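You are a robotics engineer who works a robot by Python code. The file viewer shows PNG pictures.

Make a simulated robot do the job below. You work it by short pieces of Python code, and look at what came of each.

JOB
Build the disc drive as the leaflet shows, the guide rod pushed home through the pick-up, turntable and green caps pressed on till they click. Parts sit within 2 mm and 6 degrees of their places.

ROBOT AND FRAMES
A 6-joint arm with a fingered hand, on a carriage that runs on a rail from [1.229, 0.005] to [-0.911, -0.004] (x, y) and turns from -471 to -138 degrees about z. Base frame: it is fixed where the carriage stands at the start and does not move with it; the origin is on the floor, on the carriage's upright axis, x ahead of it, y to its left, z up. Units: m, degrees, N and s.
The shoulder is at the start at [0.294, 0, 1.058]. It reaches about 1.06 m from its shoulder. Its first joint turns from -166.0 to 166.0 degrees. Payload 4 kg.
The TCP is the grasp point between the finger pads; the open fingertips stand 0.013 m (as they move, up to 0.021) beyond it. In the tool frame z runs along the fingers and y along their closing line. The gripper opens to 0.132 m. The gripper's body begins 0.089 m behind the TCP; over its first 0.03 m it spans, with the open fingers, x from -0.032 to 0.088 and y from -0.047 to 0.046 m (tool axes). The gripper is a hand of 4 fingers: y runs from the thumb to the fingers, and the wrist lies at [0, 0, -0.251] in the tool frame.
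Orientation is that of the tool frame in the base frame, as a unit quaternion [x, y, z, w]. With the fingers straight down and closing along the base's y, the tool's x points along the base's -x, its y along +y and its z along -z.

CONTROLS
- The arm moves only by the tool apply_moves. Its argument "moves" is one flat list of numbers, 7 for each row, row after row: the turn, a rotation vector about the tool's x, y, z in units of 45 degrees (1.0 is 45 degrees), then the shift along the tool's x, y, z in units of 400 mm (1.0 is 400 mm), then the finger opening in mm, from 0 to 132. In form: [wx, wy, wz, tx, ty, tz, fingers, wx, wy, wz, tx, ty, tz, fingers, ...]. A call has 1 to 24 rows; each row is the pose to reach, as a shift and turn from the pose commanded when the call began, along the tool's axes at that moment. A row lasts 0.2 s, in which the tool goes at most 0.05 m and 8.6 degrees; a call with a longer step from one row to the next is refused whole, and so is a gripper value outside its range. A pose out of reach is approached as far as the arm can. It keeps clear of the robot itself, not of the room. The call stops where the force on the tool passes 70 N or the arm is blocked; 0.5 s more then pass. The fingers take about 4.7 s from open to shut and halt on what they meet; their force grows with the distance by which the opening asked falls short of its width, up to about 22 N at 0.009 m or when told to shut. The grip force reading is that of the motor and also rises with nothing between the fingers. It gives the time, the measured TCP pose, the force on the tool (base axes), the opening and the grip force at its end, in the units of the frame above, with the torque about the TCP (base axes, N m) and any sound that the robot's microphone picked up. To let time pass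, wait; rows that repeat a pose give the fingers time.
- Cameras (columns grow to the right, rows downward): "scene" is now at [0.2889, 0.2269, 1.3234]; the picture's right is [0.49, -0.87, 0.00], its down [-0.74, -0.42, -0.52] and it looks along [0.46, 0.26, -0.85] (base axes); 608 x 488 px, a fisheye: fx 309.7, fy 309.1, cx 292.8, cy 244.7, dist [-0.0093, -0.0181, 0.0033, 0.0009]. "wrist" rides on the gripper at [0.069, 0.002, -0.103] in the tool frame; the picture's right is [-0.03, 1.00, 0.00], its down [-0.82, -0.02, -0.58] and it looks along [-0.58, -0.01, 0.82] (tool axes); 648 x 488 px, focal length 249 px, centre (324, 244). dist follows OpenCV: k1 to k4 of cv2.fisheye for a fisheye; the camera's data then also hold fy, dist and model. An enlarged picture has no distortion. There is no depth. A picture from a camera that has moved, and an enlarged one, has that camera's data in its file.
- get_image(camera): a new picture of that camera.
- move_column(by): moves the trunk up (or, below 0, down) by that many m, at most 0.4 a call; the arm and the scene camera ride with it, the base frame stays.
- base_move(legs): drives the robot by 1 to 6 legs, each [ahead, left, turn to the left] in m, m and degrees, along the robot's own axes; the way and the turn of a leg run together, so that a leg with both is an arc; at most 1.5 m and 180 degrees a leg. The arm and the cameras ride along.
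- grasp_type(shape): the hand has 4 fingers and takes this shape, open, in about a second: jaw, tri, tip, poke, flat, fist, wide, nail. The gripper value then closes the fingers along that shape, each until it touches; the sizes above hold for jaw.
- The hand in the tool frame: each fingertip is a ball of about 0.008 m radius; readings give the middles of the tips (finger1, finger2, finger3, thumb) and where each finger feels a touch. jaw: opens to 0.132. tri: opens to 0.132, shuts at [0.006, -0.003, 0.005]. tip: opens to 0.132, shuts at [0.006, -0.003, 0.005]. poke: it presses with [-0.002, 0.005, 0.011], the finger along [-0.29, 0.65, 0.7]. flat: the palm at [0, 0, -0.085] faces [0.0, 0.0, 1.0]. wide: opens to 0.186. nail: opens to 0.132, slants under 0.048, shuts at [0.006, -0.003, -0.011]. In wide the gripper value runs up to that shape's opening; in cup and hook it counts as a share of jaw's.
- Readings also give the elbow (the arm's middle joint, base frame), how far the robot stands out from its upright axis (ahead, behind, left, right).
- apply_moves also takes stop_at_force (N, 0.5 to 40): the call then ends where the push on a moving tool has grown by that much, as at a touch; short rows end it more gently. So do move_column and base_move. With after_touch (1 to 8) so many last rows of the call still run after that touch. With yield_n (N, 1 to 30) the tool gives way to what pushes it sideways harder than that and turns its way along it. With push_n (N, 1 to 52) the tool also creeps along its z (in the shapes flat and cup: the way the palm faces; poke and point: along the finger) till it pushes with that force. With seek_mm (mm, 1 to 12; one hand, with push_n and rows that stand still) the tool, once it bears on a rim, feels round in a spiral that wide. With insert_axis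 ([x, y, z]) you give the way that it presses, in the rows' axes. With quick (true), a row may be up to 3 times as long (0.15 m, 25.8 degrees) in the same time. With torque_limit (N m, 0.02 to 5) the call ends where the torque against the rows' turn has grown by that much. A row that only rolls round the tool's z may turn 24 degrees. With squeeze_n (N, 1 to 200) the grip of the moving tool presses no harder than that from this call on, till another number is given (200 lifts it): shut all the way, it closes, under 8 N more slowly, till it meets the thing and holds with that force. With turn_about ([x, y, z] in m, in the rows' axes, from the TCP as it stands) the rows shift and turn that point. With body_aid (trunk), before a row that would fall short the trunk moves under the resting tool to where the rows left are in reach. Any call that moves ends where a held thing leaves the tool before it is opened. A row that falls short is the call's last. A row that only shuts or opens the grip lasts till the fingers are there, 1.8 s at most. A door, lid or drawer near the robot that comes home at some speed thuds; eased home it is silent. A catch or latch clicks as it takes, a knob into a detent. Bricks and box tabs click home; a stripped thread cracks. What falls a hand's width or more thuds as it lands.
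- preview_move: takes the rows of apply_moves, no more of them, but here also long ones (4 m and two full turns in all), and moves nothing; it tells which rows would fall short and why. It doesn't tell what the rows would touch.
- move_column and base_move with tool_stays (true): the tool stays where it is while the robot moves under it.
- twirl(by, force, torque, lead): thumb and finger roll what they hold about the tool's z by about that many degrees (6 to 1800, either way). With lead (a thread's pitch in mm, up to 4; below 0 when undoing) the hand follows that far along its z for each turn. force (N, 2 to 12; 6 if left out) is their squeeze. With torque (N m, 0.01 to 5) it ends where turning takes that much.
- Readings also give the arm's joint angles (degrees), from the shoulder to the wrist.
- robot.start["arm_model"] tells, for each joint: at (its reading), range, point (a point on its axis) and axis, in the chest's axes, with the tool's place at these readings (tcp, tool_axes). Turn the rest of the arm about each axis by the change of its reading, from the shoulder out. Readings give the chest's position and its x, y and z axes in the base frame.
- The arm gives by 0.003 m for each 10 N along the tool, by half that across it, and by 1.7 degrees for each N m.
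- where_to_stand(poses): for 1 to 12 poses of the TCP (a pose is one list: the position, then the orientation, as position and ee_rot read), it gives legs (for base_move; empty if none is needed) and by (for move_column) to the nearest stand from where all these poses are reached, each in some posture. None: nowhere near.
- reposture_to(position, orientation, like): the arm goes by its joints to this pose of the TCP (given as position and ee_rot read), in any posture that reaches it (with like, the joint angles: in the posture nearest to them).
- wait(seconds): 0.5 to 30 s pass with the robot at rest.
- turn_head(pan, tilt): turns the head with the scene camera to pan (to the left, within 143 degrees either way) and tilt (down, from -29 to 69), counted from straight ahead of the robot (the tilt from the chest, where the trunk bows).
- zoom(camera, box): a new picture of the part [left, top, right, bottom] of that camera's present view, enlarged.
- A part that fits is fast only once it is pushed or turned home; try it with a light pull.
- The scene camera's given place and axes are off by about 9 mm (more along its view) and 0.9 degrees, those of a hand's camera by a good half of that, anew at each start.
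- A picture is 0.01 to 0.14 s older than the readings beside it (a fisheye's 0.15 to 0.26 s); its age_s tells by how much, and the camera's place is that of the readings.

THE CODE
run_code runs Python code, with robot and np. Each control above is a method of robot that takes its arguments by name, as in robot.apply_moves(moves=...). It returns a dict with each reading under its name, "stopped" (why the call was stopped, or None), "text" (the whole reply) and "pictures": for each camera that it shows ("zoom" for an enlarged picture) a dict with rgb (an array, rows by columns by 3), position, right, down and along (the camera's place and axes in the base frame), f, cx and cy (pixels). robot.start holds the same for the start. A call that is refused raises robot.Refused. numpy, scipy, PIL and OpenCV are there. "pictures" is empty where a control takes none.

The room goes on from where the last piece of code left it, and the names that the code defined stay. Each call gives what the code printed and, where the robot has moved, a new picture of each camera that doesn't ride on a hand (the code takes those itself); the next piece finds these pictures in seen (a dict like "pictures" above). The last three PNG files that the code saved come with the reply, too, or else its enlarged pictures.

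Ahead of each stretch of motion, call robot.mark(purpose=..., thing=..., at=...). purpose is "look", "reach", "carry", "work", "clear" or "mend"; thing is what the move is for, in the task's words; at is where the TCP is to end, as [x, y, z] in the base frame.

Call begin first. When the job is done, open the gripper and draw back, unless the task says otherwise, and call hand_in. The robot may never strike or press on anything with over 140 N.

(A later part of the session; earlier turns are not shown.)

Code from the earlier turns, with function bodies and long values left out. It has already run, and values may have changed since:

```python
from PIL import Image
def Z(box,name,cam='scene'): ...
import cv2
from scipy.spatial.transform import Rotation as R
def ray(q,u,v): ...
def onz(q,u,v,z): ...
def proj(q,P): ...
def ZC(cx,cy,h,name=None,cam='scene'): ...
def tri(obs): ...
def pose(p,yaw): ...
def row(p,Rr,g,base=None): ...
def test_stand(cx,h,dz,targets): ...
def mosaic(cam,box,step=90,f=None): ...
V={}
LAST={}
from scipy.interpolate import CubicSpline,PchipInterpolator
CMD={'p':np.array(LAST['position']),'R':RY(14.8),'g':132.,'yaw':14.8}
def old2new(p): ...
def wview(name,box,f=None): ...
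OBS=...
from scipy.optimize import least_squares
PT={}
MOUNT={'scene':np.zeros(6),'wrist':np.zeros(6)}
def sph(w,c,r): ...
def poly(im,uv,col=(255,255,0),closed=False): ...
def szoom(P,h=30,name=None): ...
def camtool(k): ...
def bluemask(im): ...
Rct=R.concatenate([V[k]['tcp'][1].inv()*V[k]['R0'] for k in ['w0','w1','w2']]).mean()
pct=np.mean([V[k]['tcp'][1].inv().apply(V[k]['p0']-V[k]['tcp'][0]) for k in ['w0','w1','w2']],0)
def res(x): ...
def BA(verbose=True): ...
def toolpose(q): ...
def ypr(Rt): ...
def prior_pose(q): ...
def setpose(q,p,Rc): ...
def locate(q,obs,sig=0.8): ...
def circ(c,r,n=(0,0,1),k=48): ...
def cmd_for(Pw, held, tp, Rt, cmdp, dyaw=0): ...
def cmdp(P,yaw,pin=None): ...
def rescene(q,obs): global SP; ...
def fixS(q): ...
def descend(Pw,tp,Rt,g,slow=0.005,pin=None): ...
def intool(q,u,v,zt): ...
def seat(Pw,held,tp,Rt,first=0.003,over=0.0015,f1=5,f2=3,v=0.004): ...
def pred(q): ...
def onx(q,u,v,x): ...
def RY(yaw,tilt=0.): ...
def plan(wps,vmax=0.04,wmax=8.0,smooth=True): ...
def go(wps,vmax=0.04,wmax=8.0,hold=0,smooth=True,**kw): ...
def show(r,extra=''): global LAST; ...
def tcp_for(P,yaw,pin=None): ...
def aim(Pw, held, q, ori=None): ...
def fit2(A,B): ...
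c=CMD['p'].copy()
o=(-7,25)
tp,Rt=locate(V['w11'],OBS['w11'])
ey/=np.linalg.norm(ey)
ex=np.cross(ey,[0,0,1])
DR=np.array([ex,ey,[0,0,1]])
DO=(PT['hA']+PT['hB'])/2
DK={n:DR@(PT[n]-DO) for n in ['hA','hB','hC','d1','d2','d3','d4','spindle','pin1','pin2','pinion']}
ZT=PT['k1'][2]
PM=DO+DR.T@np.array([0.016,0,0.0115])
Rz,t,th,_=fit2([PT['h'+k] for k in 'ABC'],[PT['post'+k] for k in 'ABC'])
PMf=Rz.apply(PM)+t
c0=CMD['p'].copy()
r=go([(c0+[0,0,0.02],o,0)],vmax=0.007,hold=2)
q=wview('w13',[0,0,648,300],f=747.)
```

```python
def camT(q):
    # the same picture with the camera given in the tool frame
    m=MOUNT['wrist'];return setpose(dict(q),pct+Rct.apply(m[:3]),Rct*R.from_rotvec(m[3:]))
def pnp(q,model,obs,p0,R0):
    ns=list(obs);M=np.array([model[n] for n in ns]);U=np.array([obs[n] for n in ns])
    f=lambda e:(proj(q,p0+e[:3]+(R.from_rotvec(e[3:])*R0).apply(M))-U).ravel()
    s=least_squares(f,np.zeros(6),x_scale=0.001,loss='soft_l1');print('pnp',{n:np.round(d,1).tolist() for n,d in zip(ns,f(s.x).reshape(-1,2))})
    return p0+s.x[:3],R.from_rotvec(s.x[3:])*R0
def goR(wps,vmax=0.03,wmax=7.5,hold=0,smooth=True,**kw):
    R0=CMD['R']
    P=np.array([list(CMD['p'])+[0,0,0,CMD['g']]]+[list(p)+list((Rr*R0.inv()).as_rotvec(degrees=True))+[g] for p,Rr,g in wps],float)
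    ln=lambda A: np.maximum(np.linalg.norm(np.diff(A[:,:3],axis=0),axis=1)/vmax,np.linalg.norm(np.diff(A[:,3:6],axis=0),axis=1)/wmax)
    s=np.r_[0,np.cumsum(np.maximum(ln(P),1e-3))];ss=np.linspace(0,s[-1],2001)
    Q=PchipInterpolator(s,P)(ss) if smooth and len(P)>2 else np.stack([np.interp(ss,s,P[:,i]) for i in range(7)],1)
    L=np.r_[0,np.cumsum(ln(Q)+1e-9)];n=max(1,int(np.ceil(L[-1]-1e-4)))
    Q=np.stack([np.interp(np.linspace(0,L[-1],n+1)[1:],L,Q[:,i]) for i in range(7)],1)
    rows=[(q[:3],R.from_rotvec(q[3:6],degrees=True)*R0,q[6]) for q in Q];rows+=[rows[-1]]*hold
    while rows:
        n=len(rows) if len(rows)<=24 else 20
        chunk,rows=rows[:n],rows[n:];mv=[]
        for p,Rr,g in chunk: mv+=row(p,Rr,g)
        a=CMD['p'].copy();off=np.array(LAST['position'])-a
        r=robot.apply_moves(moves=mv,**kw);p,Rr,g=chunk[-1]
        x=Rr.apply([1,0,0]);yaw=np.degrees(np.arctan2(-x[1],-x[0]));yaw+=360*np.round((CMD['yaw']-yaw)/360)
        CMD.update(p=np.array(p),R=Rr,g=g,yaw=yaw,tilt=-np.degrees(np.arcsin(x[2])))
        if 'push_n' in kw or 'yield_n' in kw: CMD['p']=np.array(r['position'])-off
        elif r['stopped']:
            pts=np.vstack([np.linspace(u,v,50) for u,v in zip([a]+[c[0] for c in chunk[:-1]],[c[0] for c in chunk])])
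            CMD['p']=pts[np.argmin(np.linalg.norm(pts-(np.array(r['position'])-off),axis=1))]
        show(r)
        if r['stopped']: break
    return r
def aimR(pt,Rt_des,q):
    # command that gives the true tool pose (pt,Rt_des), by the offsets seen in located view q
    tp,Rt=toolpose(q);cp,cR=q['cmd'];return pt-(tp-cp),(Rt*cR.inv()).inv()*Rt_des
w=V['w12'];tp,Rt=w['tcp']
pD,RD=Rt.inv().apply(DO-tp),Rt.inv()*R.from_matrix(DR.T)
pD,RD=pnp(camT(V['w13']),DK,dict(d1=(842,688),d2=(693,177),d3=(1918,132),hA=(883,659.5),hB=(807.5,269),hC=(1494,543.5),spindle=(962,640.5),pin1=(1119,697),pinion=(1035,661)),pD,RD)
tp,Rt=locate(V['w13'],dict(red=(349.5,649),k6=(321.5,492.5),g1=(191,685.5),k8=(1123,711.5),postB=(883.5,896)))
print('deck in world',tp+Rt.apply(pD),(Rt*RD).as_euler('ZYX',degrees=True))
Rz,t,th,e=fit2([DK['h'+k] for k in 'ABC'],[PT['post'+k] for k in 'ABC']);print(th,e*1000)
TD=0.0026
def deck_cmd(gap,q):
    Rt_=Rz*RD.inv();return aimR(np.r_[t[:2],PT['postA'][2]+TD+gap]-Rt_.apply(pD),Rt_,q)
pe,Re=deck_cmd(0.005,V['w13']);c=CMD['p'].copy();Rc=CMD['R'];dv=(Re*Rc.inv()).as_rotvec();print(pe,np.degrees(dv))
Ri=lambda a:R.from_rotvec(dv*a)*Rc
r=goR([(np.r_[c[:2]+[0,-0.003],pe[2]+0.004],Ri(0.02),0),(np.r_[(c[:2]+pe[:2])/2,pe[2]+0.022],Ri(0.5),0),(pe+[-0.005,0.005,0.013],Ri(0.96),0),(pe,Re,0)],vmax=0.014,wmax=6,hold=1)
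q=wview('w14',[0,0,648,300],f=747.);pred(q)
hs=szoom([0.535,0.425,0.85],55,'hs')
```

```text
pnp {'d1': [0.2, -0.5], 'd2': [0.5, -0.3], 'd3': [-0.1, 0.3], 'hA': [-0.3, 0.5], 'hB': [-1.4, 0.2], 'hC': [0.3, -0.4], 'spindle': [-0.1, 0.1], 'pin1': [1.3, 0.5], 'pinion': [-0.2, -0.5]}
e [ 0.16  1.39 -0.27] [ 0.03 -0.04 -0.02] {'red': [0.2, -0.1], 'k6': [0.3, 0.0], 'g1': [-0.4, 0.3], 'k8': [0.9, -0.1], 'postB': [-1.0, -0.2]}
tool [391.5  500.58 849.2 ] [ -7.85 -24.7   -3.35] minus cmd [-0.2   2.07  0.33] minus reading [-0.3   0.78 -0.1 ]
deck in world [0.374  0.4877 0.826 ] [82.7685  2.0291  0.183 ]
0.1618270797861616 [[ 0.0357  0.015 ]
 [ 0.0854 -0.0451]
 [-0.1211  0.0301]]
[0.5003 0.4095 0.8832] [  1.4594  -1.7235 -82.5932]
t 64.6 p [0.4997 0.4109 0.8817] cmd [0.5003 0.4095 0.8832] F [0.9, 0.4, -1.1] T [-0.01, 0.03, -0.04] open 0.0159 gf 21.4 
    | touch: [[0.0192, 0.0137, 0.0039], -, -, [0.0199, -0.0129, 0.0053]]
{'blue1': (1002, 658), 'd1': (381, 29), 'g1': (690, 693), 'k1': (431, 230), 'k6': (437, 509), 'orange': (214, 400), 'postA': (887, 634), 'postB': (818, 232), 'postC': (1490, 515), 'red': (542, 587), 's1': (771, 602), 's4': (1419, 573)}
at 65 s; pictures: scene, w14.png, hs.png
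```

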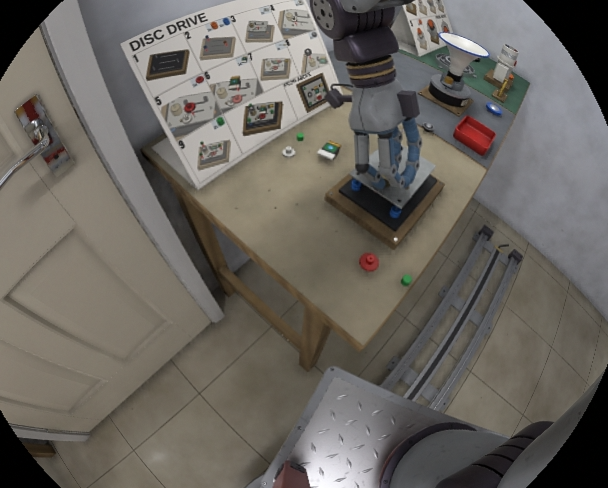

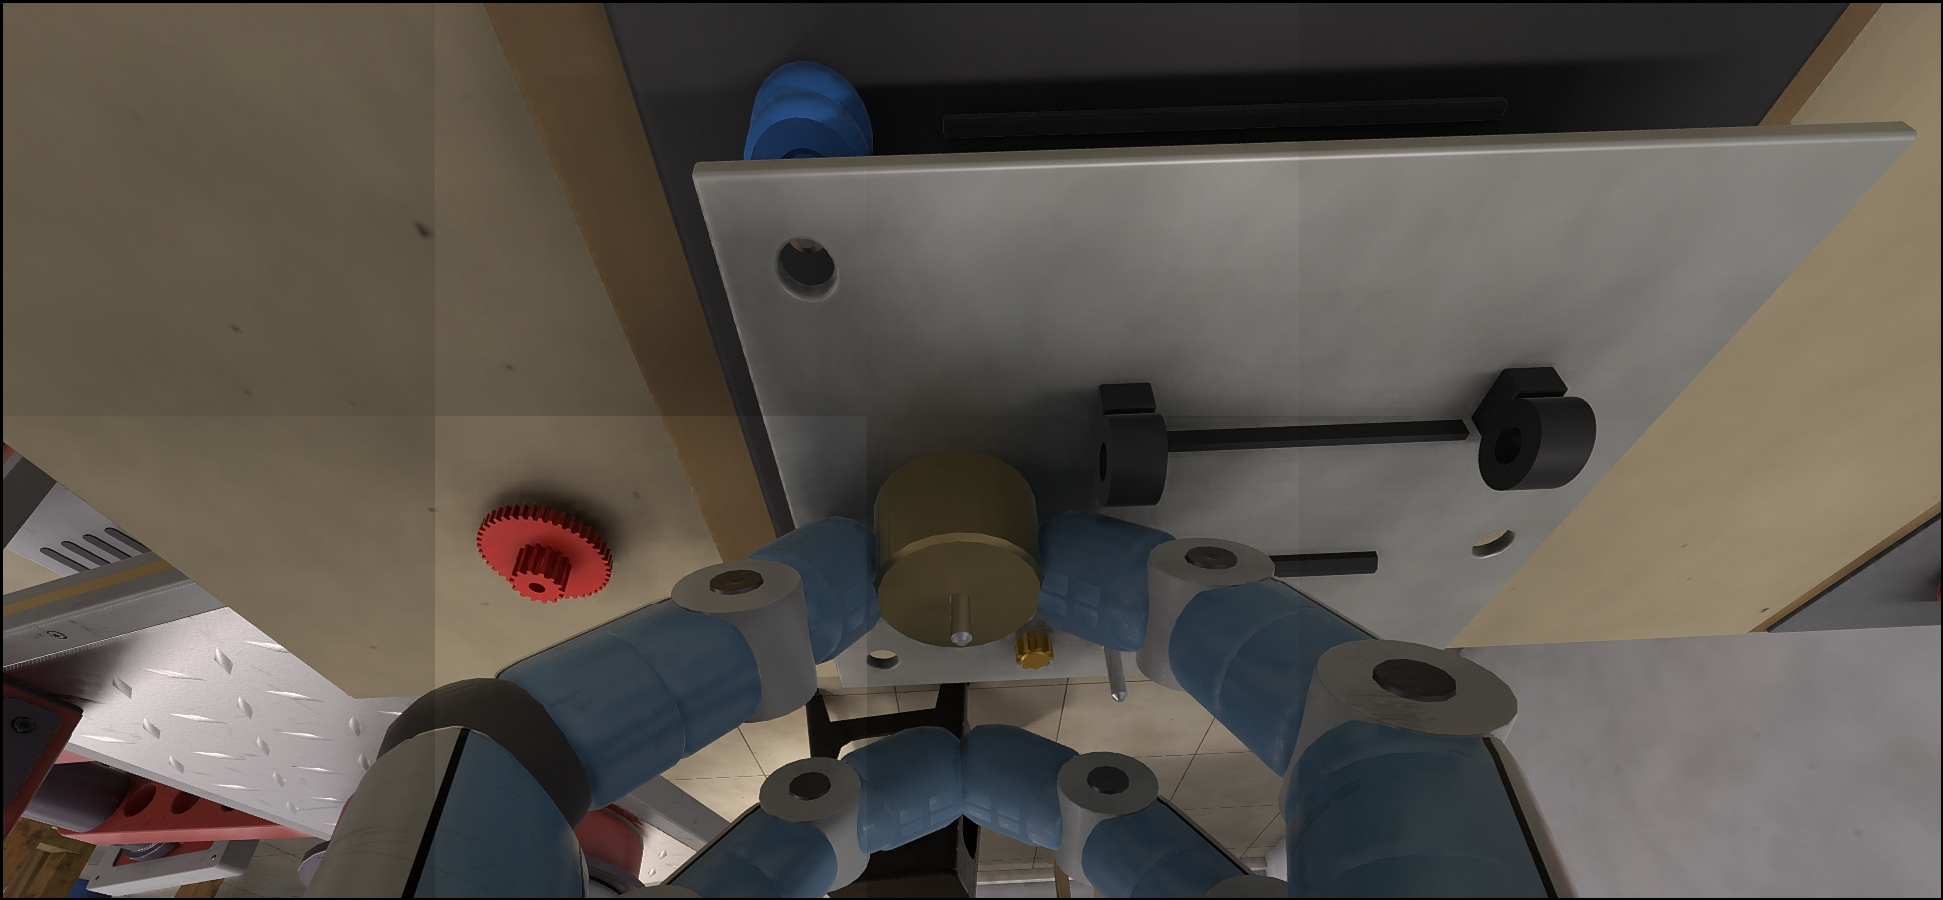

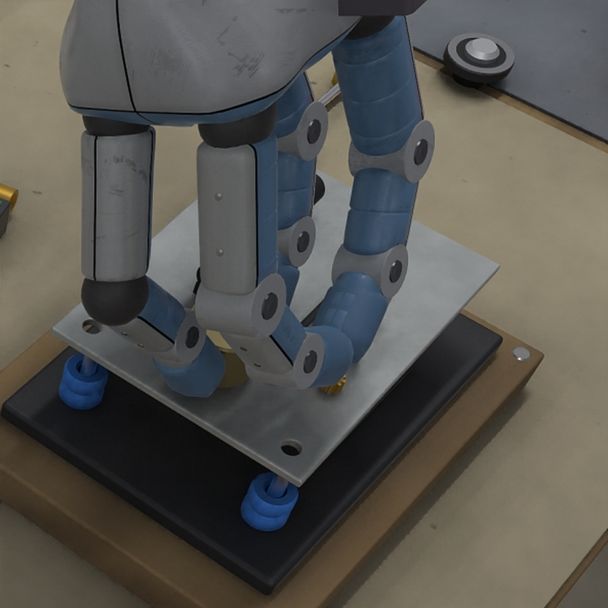

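```python
OBS['w1'].update(r3a=(1114.5,405.5),r3b=(1579,201.5));OBS['s1'].update(r3a=(1046,767),r3b=(1227,609));OBS['s0'].update(r3a=(976,819),r3b=(1113.5,640));OBS['w10'].update(r3a=(826,405.5));OBS['w4'].update(r3b=(499.5,532))
OBS['w14']=dict(k1=(423,230.5),k6=(431,510),red=(537,587.5),r3a=(944,126.5),r3b=(1504.5,108.5))
BA()
tp,Rt=locate(V['w14'],OBS['w14'])
pD,RD=pnp(camT(V['w14']),DK,dict(d1=(842,688),d2=(692.5,176),d3=(1917.5,131),hA=(883,659.5),hB=(807,268.5),hC=(1493.5,543),spindle=(962,640.5),pin1=(1119,697),pinion=(1035,661)),pD,RD)
print((Rt*RD).as_euler('ZYX',degrees=True))
for k in 'ABC': print(k,(tp+Rt.apply(pD+RD.apply(DK['h'+k]))-PT['post'+k])*1000)
hs=fixS(mosaic('scene',[322,140,450,250],f=2100.))
im=hs['rgb'].copy()
for n in ['s1','s2','s4']: poly(im,proj(hs,circ(PT[n],0.003)))
for n in ['hA','hB']: poly(im,proj(hs,circ(tp+Rt.apply(pD+RD.apply(DK[n])),0.0034)))
poly(im,proj(hs,[tp+Rt.apply(pD+RD.apply(DK[n])) for n in ['d1','d2','d3','d4']]),closed=True)
Image.fromarray(im).save('hs.png')
```

```text
s0 e [-0.03 -0.13  0.33] [ 0.02 -0.01  0.01] rms 0.53 {}
s1 e [ 0.1   0.15 -0.34] [-0.03  0.02 -0.03] rms 0.49 {}
w0 e [-0.1  -0.16 -0.39] [ 0.01 -0.05  0.07] rms 0.53 {}
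w1 e [ 0.89  0.23 -1.01] [-0.06  0.02  0.01] rms 0.57 {'g1': [1.1, -1.8]}
w2 e [-0.06 -0.    0.55] [ 0.11  0.   -0.1 ] rms 0.3 {}
w3 e [0.53 0.57 0.21] [0.05 0.   0.02] rms 0.14 {}
w4 e [ 0.74 -0.38 -0.15] [ 0.06  0.01 -0.04] rms 0.16 {}
w5 e [-1.1   0.03 -0.64] [ 0.03 -0.06  0.01] rms 0.14 {}
w7 e [-0.5  -0.02  0.93] [ 0.03 -0.08  0.04] rms 0.21 {}
w8 e [-0.09 -0.04 -0.06] [ 0.04  0.03 -0.04] rms 0.3 {}
w9 e [0.04 0.1  0.48] [-0.07 -0.01  0.06] rms 0.33 {}
w10 e [-0.17 -0.36 -0.5 ] [-0.01  0.02  0.01] rms 0.4 {}
w11 e [-1.47  0.27  0.8 ] [ 0.07 -0.07  0.06] rms 0.51 {}
w14 e [ 1.05 -0.23 -0.2 ] [ 0.01 -0.02 -0.02] rms 0.3 {}
scene [ 3.05 -3.38 25.54] [-0.22  0.19  0.42]
wrist [1.18 2.55 2.78] [-0.22  0.71 -0.01]
e [ 1.05 -0.23 -0.2 ] [ 0.01 -0.02 -0.02] {'k1': [-0.4, -0.2], 'k6': [0.7, -0.2], 'red': [-0.2, 0.4], 'r3a': [0.3, 0.1], 'r3b': [-0.1, -0.0]}
tool [499.94 410.4  881.65] [-90.53  -2.04 -24.88] minus cmd [-0.39  0.95 -1.55] minus reading [ 0.24 -0.5  -0.05]
pnp {'d1': [-0.1, -0.4], 'd2': [0.6, -0.1], 'd3': [-0.1, 0.3], 'hA': [-0.6, 0.6], 'hB': [-1.1, 0.2], 'hC': [0.6, -0.5], 'spindle': [-0.0, -0.1], 'pin1': [1.2, 0.3], 'pinion': [-0.3, -0.6]}
[ 0.2325 -0.0281  0.19  ]
A [ 0.0821 -1.0305  5.6256]
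B [ 0.0176 -1.0624  5.8393]
C [-0.0671 -0.8464  5.7735]
at 65 s; pictures: hs.png
```

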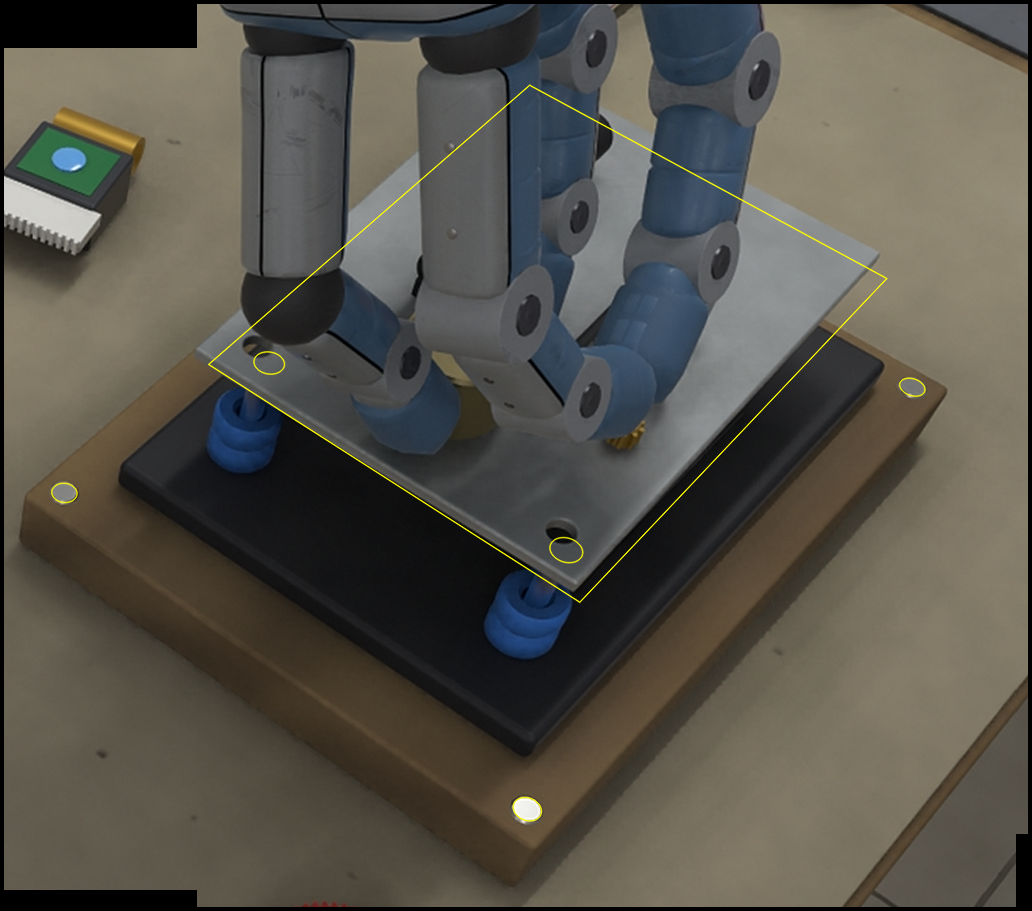

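```python
im=hs['rgb'].copy()
for k in 'AB':
    for dz,rr in [(0,0.0025),(-0.0104,0.004),(-0.0239,0.0075)]: poly(im,proj(hs,circ(PT['post'+k]+[0,0,dz],rr)),(0,255,0))
Image.fromarray(im[280:700,150:700]).resize((1100,840)).save('hs.png')
for n,a,b in [('hA',(562,532),(883,659.5)),('d1',(576,582),(842,688)),('d2',(196,347),(692.5,176))]:
    P,e=tri([(hs,*a),(V['w14'],*b)]);print(n,P*1000,e,(tp+Rt.apply(pD+RD.apply(DK[n])))*1000)
print(PT['postA'],PT['postB'],V['w14']['position'],tp+Rt.apply(camT(V['w14'])['position']))
```

```text
hA [486.7801 390.0219 860.1611] [0.5 0.5] [485.9719 387.1811 857.8588]
d1 [477.1689 380.5085 860.3161] [0.6 0.6] [476.1723 377.478  857.7427]
d2 [476.0857 477.2473 861.5318] [1.3 1.3] [475.9482 474.6713 858.0742]
[0.4859 0.3882 0.8522] [0.4856 0.4662 0.8523] [0.5002 0.5132 0.9474] [0.5002 0.5132 0.9474]
at 65 s; pictures: hs.png
```

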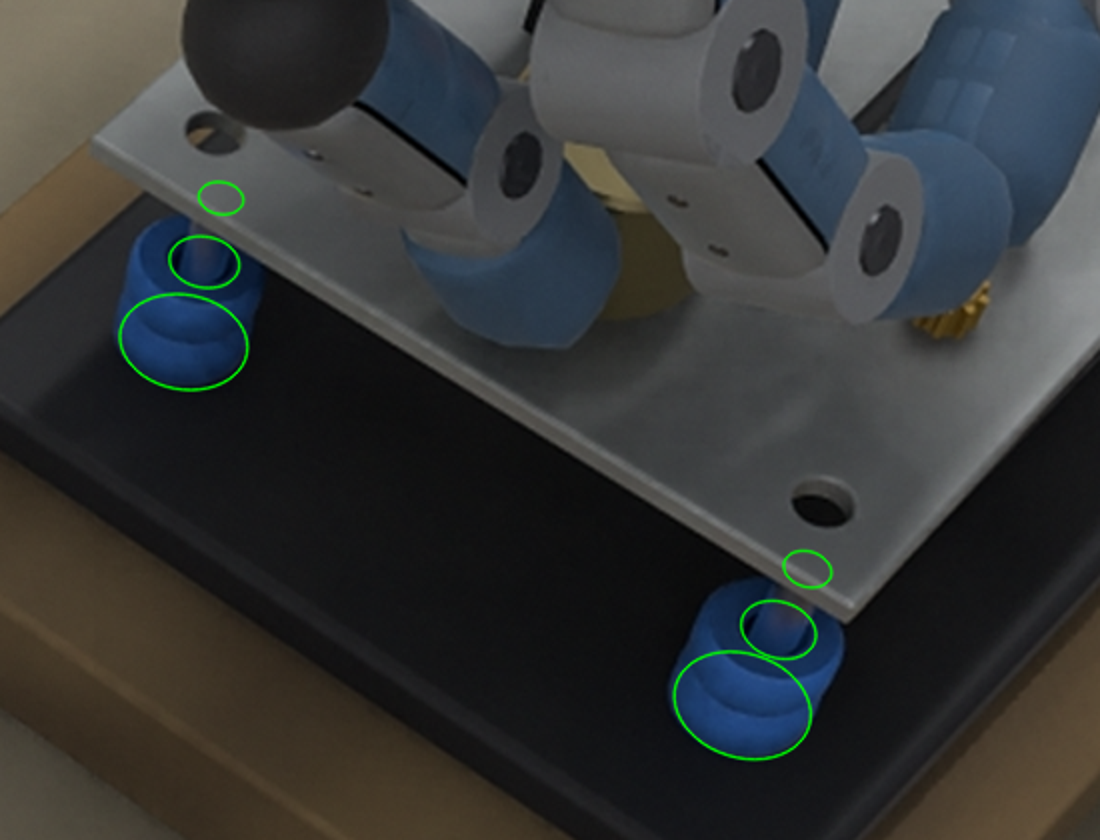

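```python
r=robot.get_image(camera='wrist');print({k:v for k,v in r.items() if k!='pictures'},r['pictures']['wrist']['position'],r['pictures']['wrist']['age_s'],V['w14']['p0'])
q=wview('w15',[100,0,540,300],f=747.);print(q['cx'],V['w14']['cx'])
hs=szoom([0.535,0.425,0.85],55,'hs');print(hs['age_s'])
```

```text
{'stopped': None, 'text': 'taken', 'taken': ''} [0.4981 0.5171 0.9467] 0.042 [0.4981 0.5171 0.9467]
671.9100522018472 971.8698969348146
0.242
at 65 s; pictures: w15.png, hs.png
```

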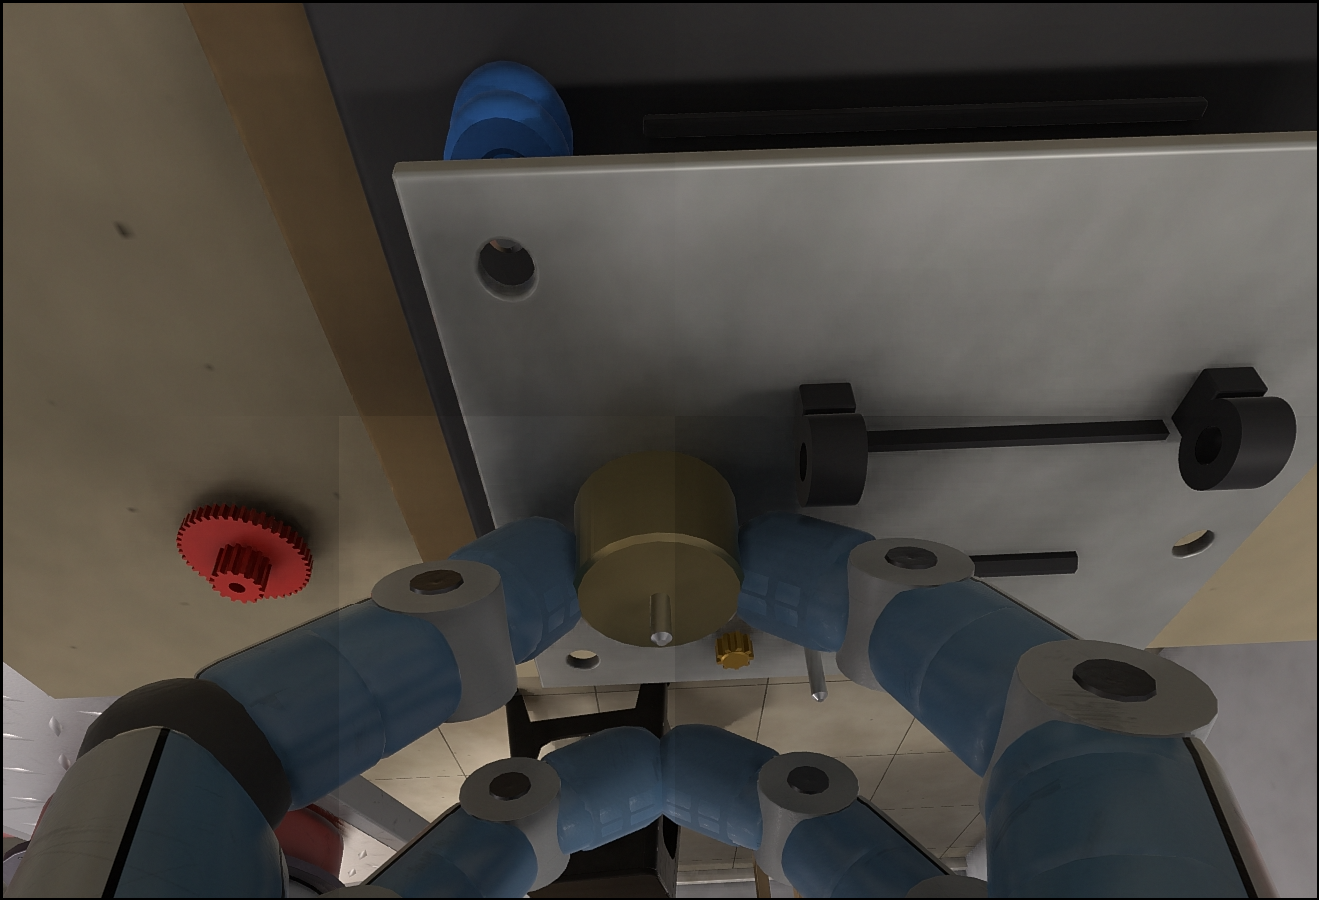

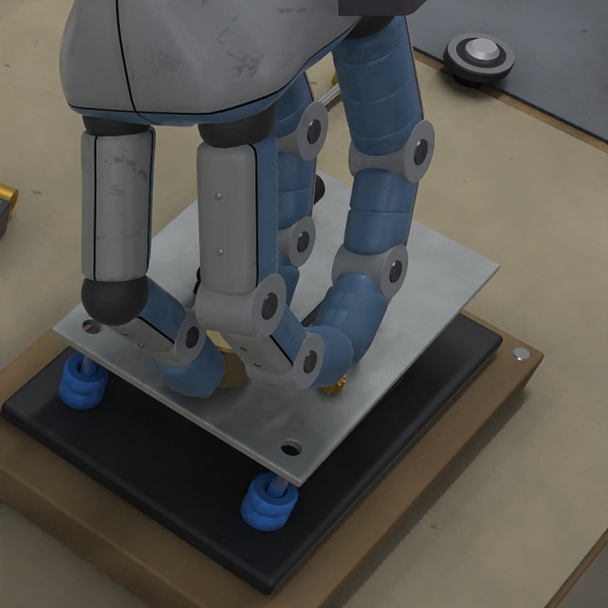

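```python
show(robot.wait(seconds=0.5))
q=wview('w15',[0,0,648,300],f=747.)
def track(qa,qb,obs,h=14,s=14):
    out={};ga=cv2.cvtColor(qa['rgb'],cv2.COLOR_RGB2GRAY).astype(np.float32);gb=cv2.cvtColor(qb['rgb'],cv2.COLOR_RGB2GRAY).astype(np.float32)
    for n,(u,v) in obs.items():
        a=cv2.getRectSubPix(ga,(2*h+1,2*h+1),(u,v));b=cv2.getRectSubPix(gb,(2*(h+s)+1,2*(h+s)+1),(u,v))
        m=cv2.matchTemplate(b,a,cv2.TM_CCOEFF_NORMED);_,mx,_,(x,y)=cv2.minMaxLoc(m)
        if 0<x<2*s and 0<y<2*s and mx>0.7:
            sub=lambda l,c,r:0.5*(l-r)/(l-2*c+r)
            out[n]=(float(u+x-s+sub(*m[y,x-1:x+2])),float(v+y-s+sub(*m[y-1:y+2,x])))
    return out
ob=track(V['w14'],q,OBS['w14']);print(ob)
tp,Rt=locate(q,ob)
for k in 'ABC': print(k,(tp+Rt.apply(pD+RD.apply(DK['h'+k]))-PT['post'+k])*1000)
hs=fixS(mosaic('scene',[322,140,450,250],f=2100.))
im=hs['rgb'].copy()
for n in ['s1','s2','s4']: poly(im,proj(hs,circ(PT[n],0.003)))
for n in ['hA','hB']: poly(im,proj(hs,circ(tp+Rt.apply(pD+RD.apply(DK[n])),0.0034)))
poly(im,proj(hs,[tp+Rt.apply(pD+RD.apply(DK[n])) for n in ['d1','d2','d3','d4']]),closed=True)
import os;os.remove('w15.png')
Image.fromarray(im).save('hs.png')
```

```text
t 65.1 p [0.4996 0.4111 0.8818] cmd [0.5003 0.4095 0.8832] F [-0.5, 0.4, -1.0] T [-0.03, 0.04, -0.02] open 0.0159 gf 22.0 
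    | mean force: [0.13, -0.06, -1.47] | touch: [[0.0195, 0.0136, 0.0046], -, -, [0.0184, -0.012, 0.0051]]
{'k1': (423.9095153808594, 229.9468994140625), 'k6': (431.1365661621094, 509.6103515625), 'red': (537.0582275390625, 587.2254028320312), 'r3a': (946.0243530273438, 127.82044982910156), 'r3b': (1503.5362548828125, 111.58470153808594)}
e [-0.65 -0.37 -0.1 ] [-0.06  0.02  0.  ] {'k1': [0.0, -0.1], 'k6': [0.4, -0.2], 'red': [-0.4, 0.4], 'r3a': [0.0, -0.0], 'r3b': [-0.1, -0.0]}
tool [499.85 410.54 881.77] [-90.39  -2.11 -24.79] minus cmd [-0.48  1.09 -1.43] minus reading [ 0.25 -0.56 -0.03]
A [ 0.059  -0.8958  5.7095]
B [-0.2181 -0.9294  6.0409]
C [-0.1655 -0.4099  5.9194]
at 65 s; pictures: scene, hs.png
```

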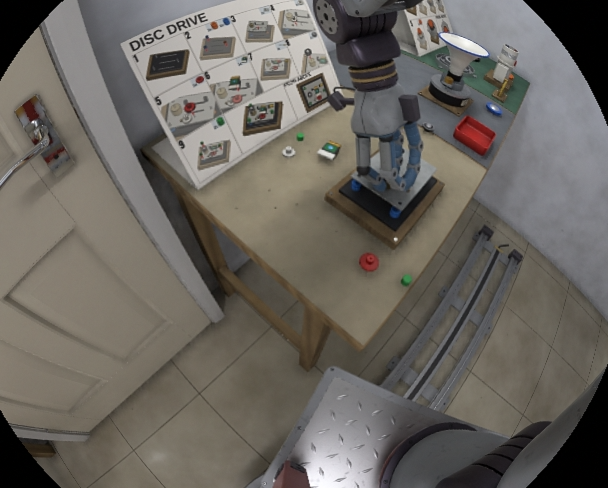

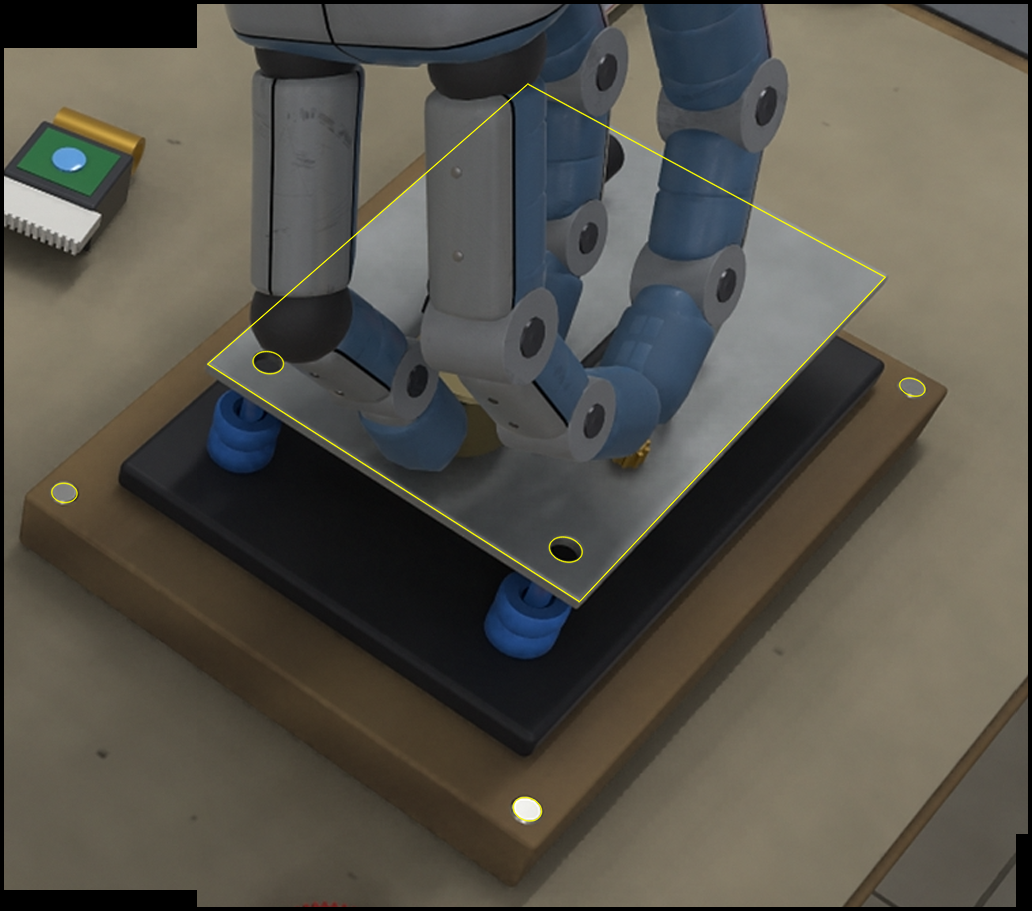

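```python
c=CMD['p'].copy();Rc=CMD['R']
r=goR([(c+[0.0001,0.0008,-0.002],Rc,0),(c+[0.0001,0.0008,-0.0148],Rc,0)],vmax=0.002,smooth=False,stop_at_force=5)
hs=fixS(mosaic('scene',[322,140,450,250],f=2100.));Image.fromarray(hs['rgb']).save('hs.png')
q=wview('w16',[0,0,648,300],f=747.)
```

```text
t 67.0 p [0.499  0.4104 0.8677] cmd [0.5004 0.4103 0.8684] F [0.3, -1.6, 1.9] T [0.03, 0.02, -0.02] open 0.016 gf 22.0 
    | touch: [[0.0186, 0.0143, 0.0053], -, -, [0.0188, -0.0112, 0.005]]
at 67 s; pictures: scene, hs.png, w16.png
```

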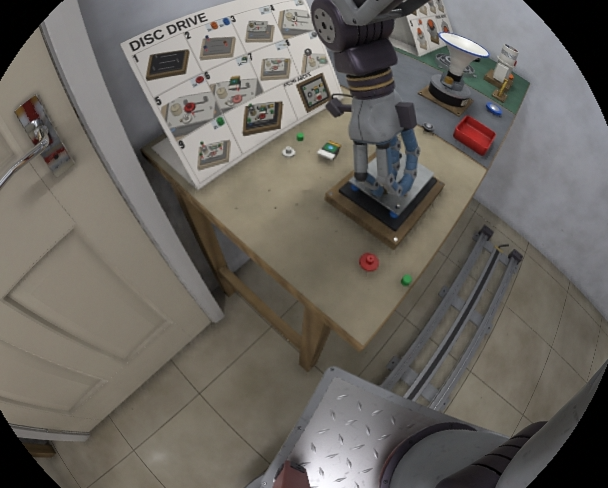

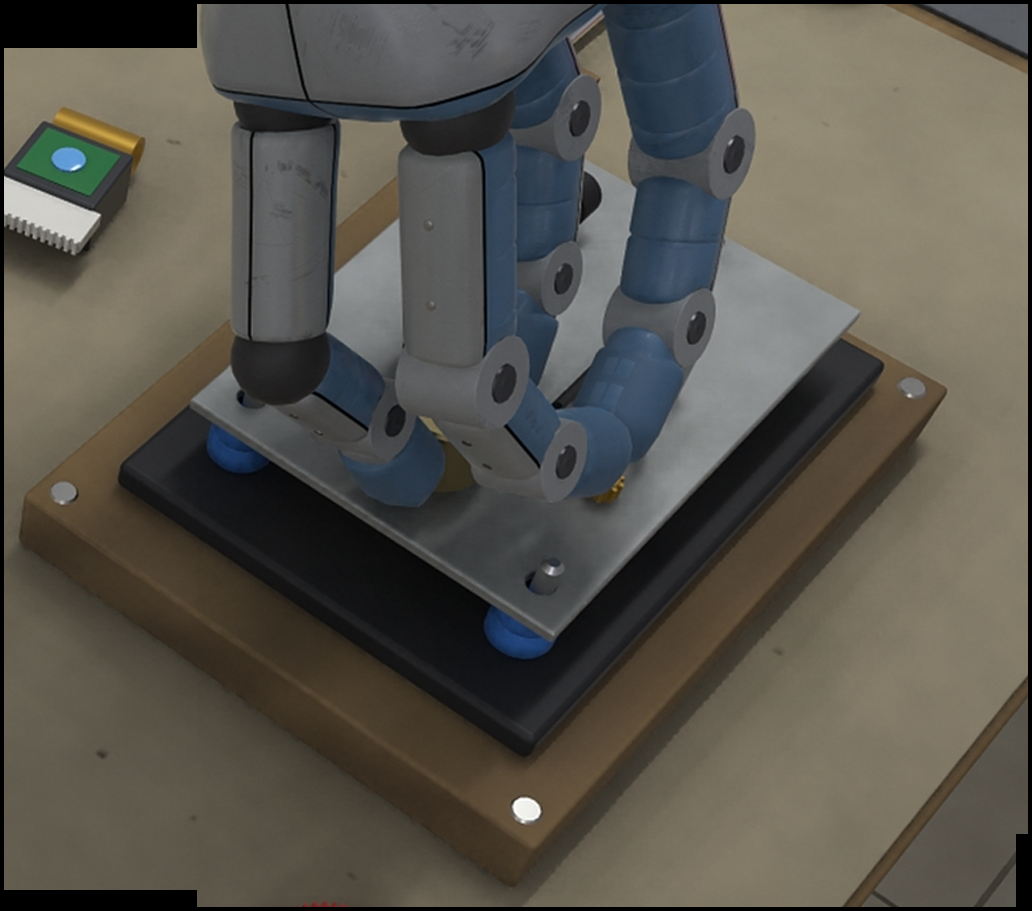

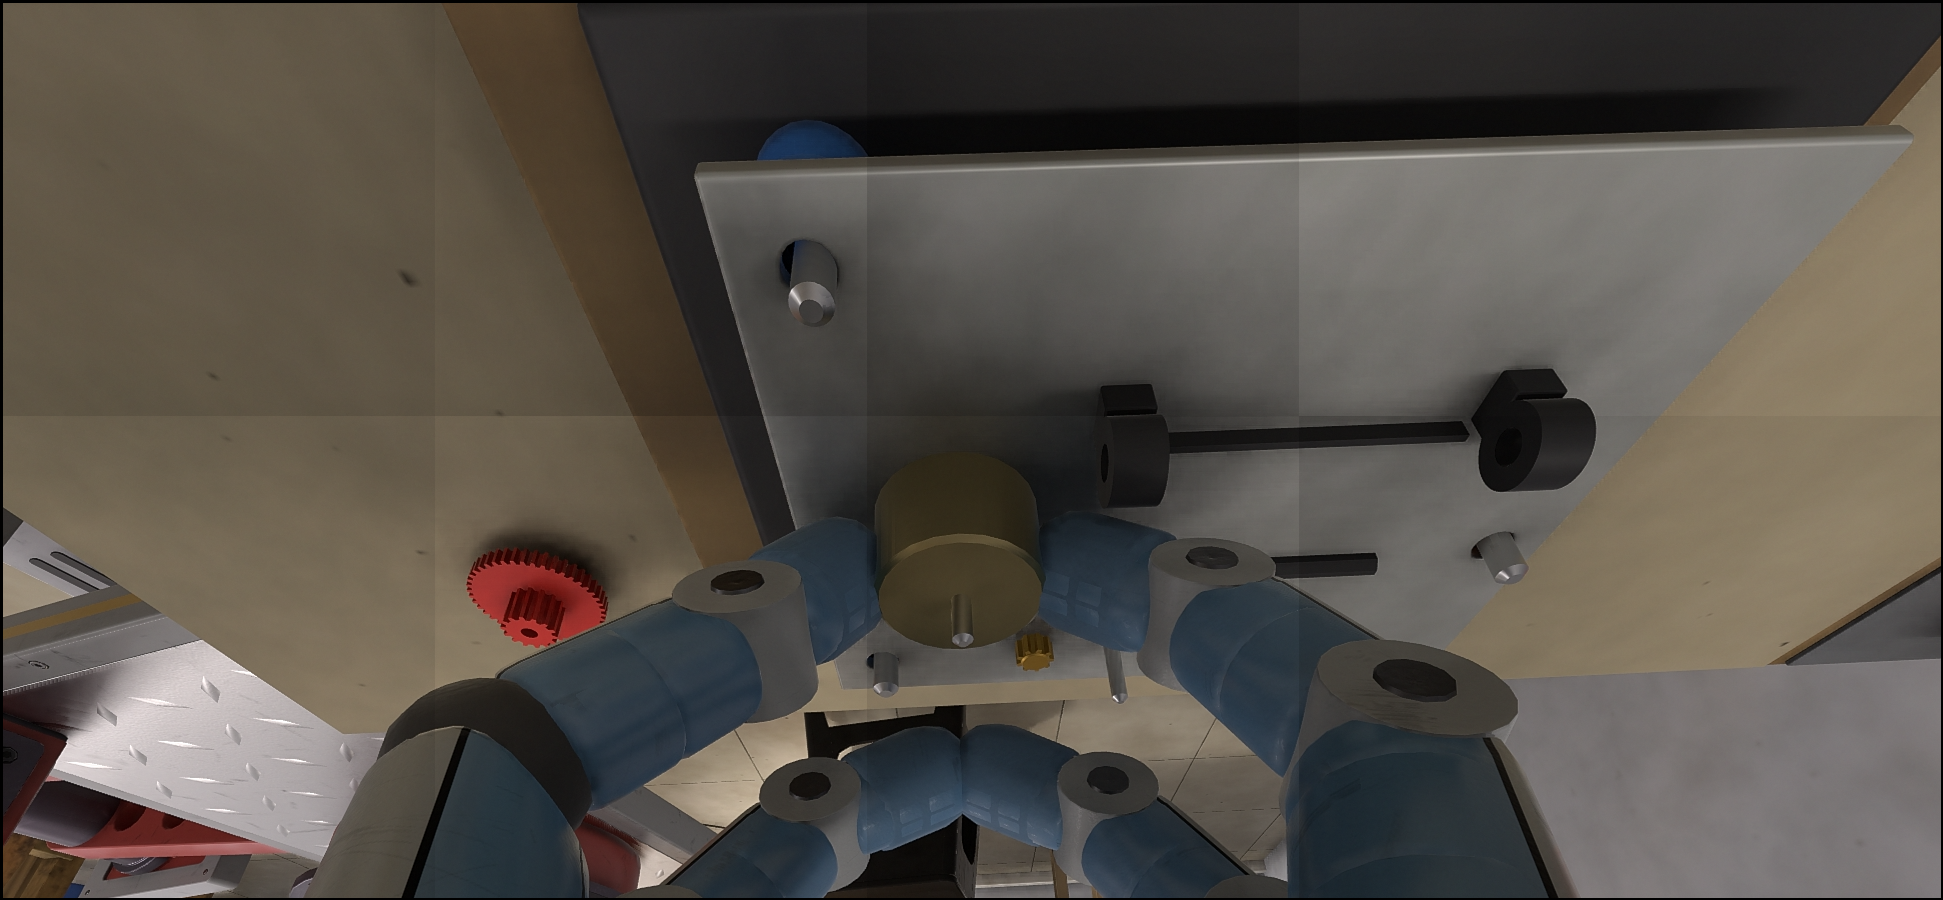

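```python
c=CMD['p']+[0.0007,-0.0002,0.0004];Rc=CMD['R']
r=goR([(c,Rc,0)])
robot.mark(purpose='clear',thing='deck plate',at=list(map(float,c+[0,0,0.03])))
r=goR([(c,Rc,32)])
r=goR([(c+[0,0,0.03],Rc,33)],vmax=0.012)
ZT=PT['k1'][2];PW=np.r_[PT['white'][:2],ZT+0.0125];o=(-168,10)
robot.mark(purpose='reach',thing='white gear',at=list(map(float,tcp_for(PW,o))))
r=goR([(c+[-0.005,0.05,0.045],RY(-110,21),28),(cmdp(PW+[0,-0.025,0.065],(-160,11)),RY(-160,11),22),(cmdp(PW+[0,0,0.018],o),RY(*o),22)],vmax=0.025,hold=2)
q=wview('w17',[60,0,600,300],f=747.);pred(q)
qz=wview('w17z',[265,140,373,221])
V['s2']=fixS(mosaic('scene',[322,140,450,250],f=2100.));Image.fromarray(V['s2']['rgb']).save('hs.png')
```

```text
t 67.2 p [0.499  0.4105 0.8678] cmd [0.5011 0.4101 0.8688] F [-0.2, -1.5, 0.2] T [-0.01, 0.04, -0.02] open 0.0159 gf 21.6 
    | touch: [[0.0195, 0.0145, 0.0051], -, -, [0.0192, -0.0113, 0.0051]]
t 68.6 p [0.4988 0.4107 0.8677] cmd [0.5011 0.4101 0.8688] F [-1.1, -0.3, 0.3] T [-0.01, 0.0, 0.0] open 0.0312 gf 0.0 
    | mean force: [-0.15, -0.21, 0.45]
t 69.6 p [0.4988 0.4117 0.897 ] cmd [0.5011 0.4101 0.8988] F [-0.1, -0.3, -0.5] T [0.03, -0.01, -0.02] open 0.033 gf 0.1 
t 72.6 p [0.4733 0.6225 0.8407] cmd [0.473  0.619  0.8407] F [-0.1, 0.5, -0.3] T [0.03, 0.01, 0.0] open 0.0226 gf 0.0 
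    | mean force: [-0.2, 0.56, -0.31]
{'blue2': (640, 891), 'd1': (1288, 814), 'd4': (842, 712), 'g2': (738, 156), 'hA': (1234, 828), 'hC': (824, 812), 'k1': (1343, 840), 'k7': (803, 259), 'k8': (1186, 592), 'lens': (1302, 231), 'pin1': (1097, 852), 'pin2': (1020, 848), 'pinion': (1136, 832), 's2': (1326, 776), 'white': (780, 526)}
at 73 s; pictures: scene, w17.png, w17z.png, hs.png
```

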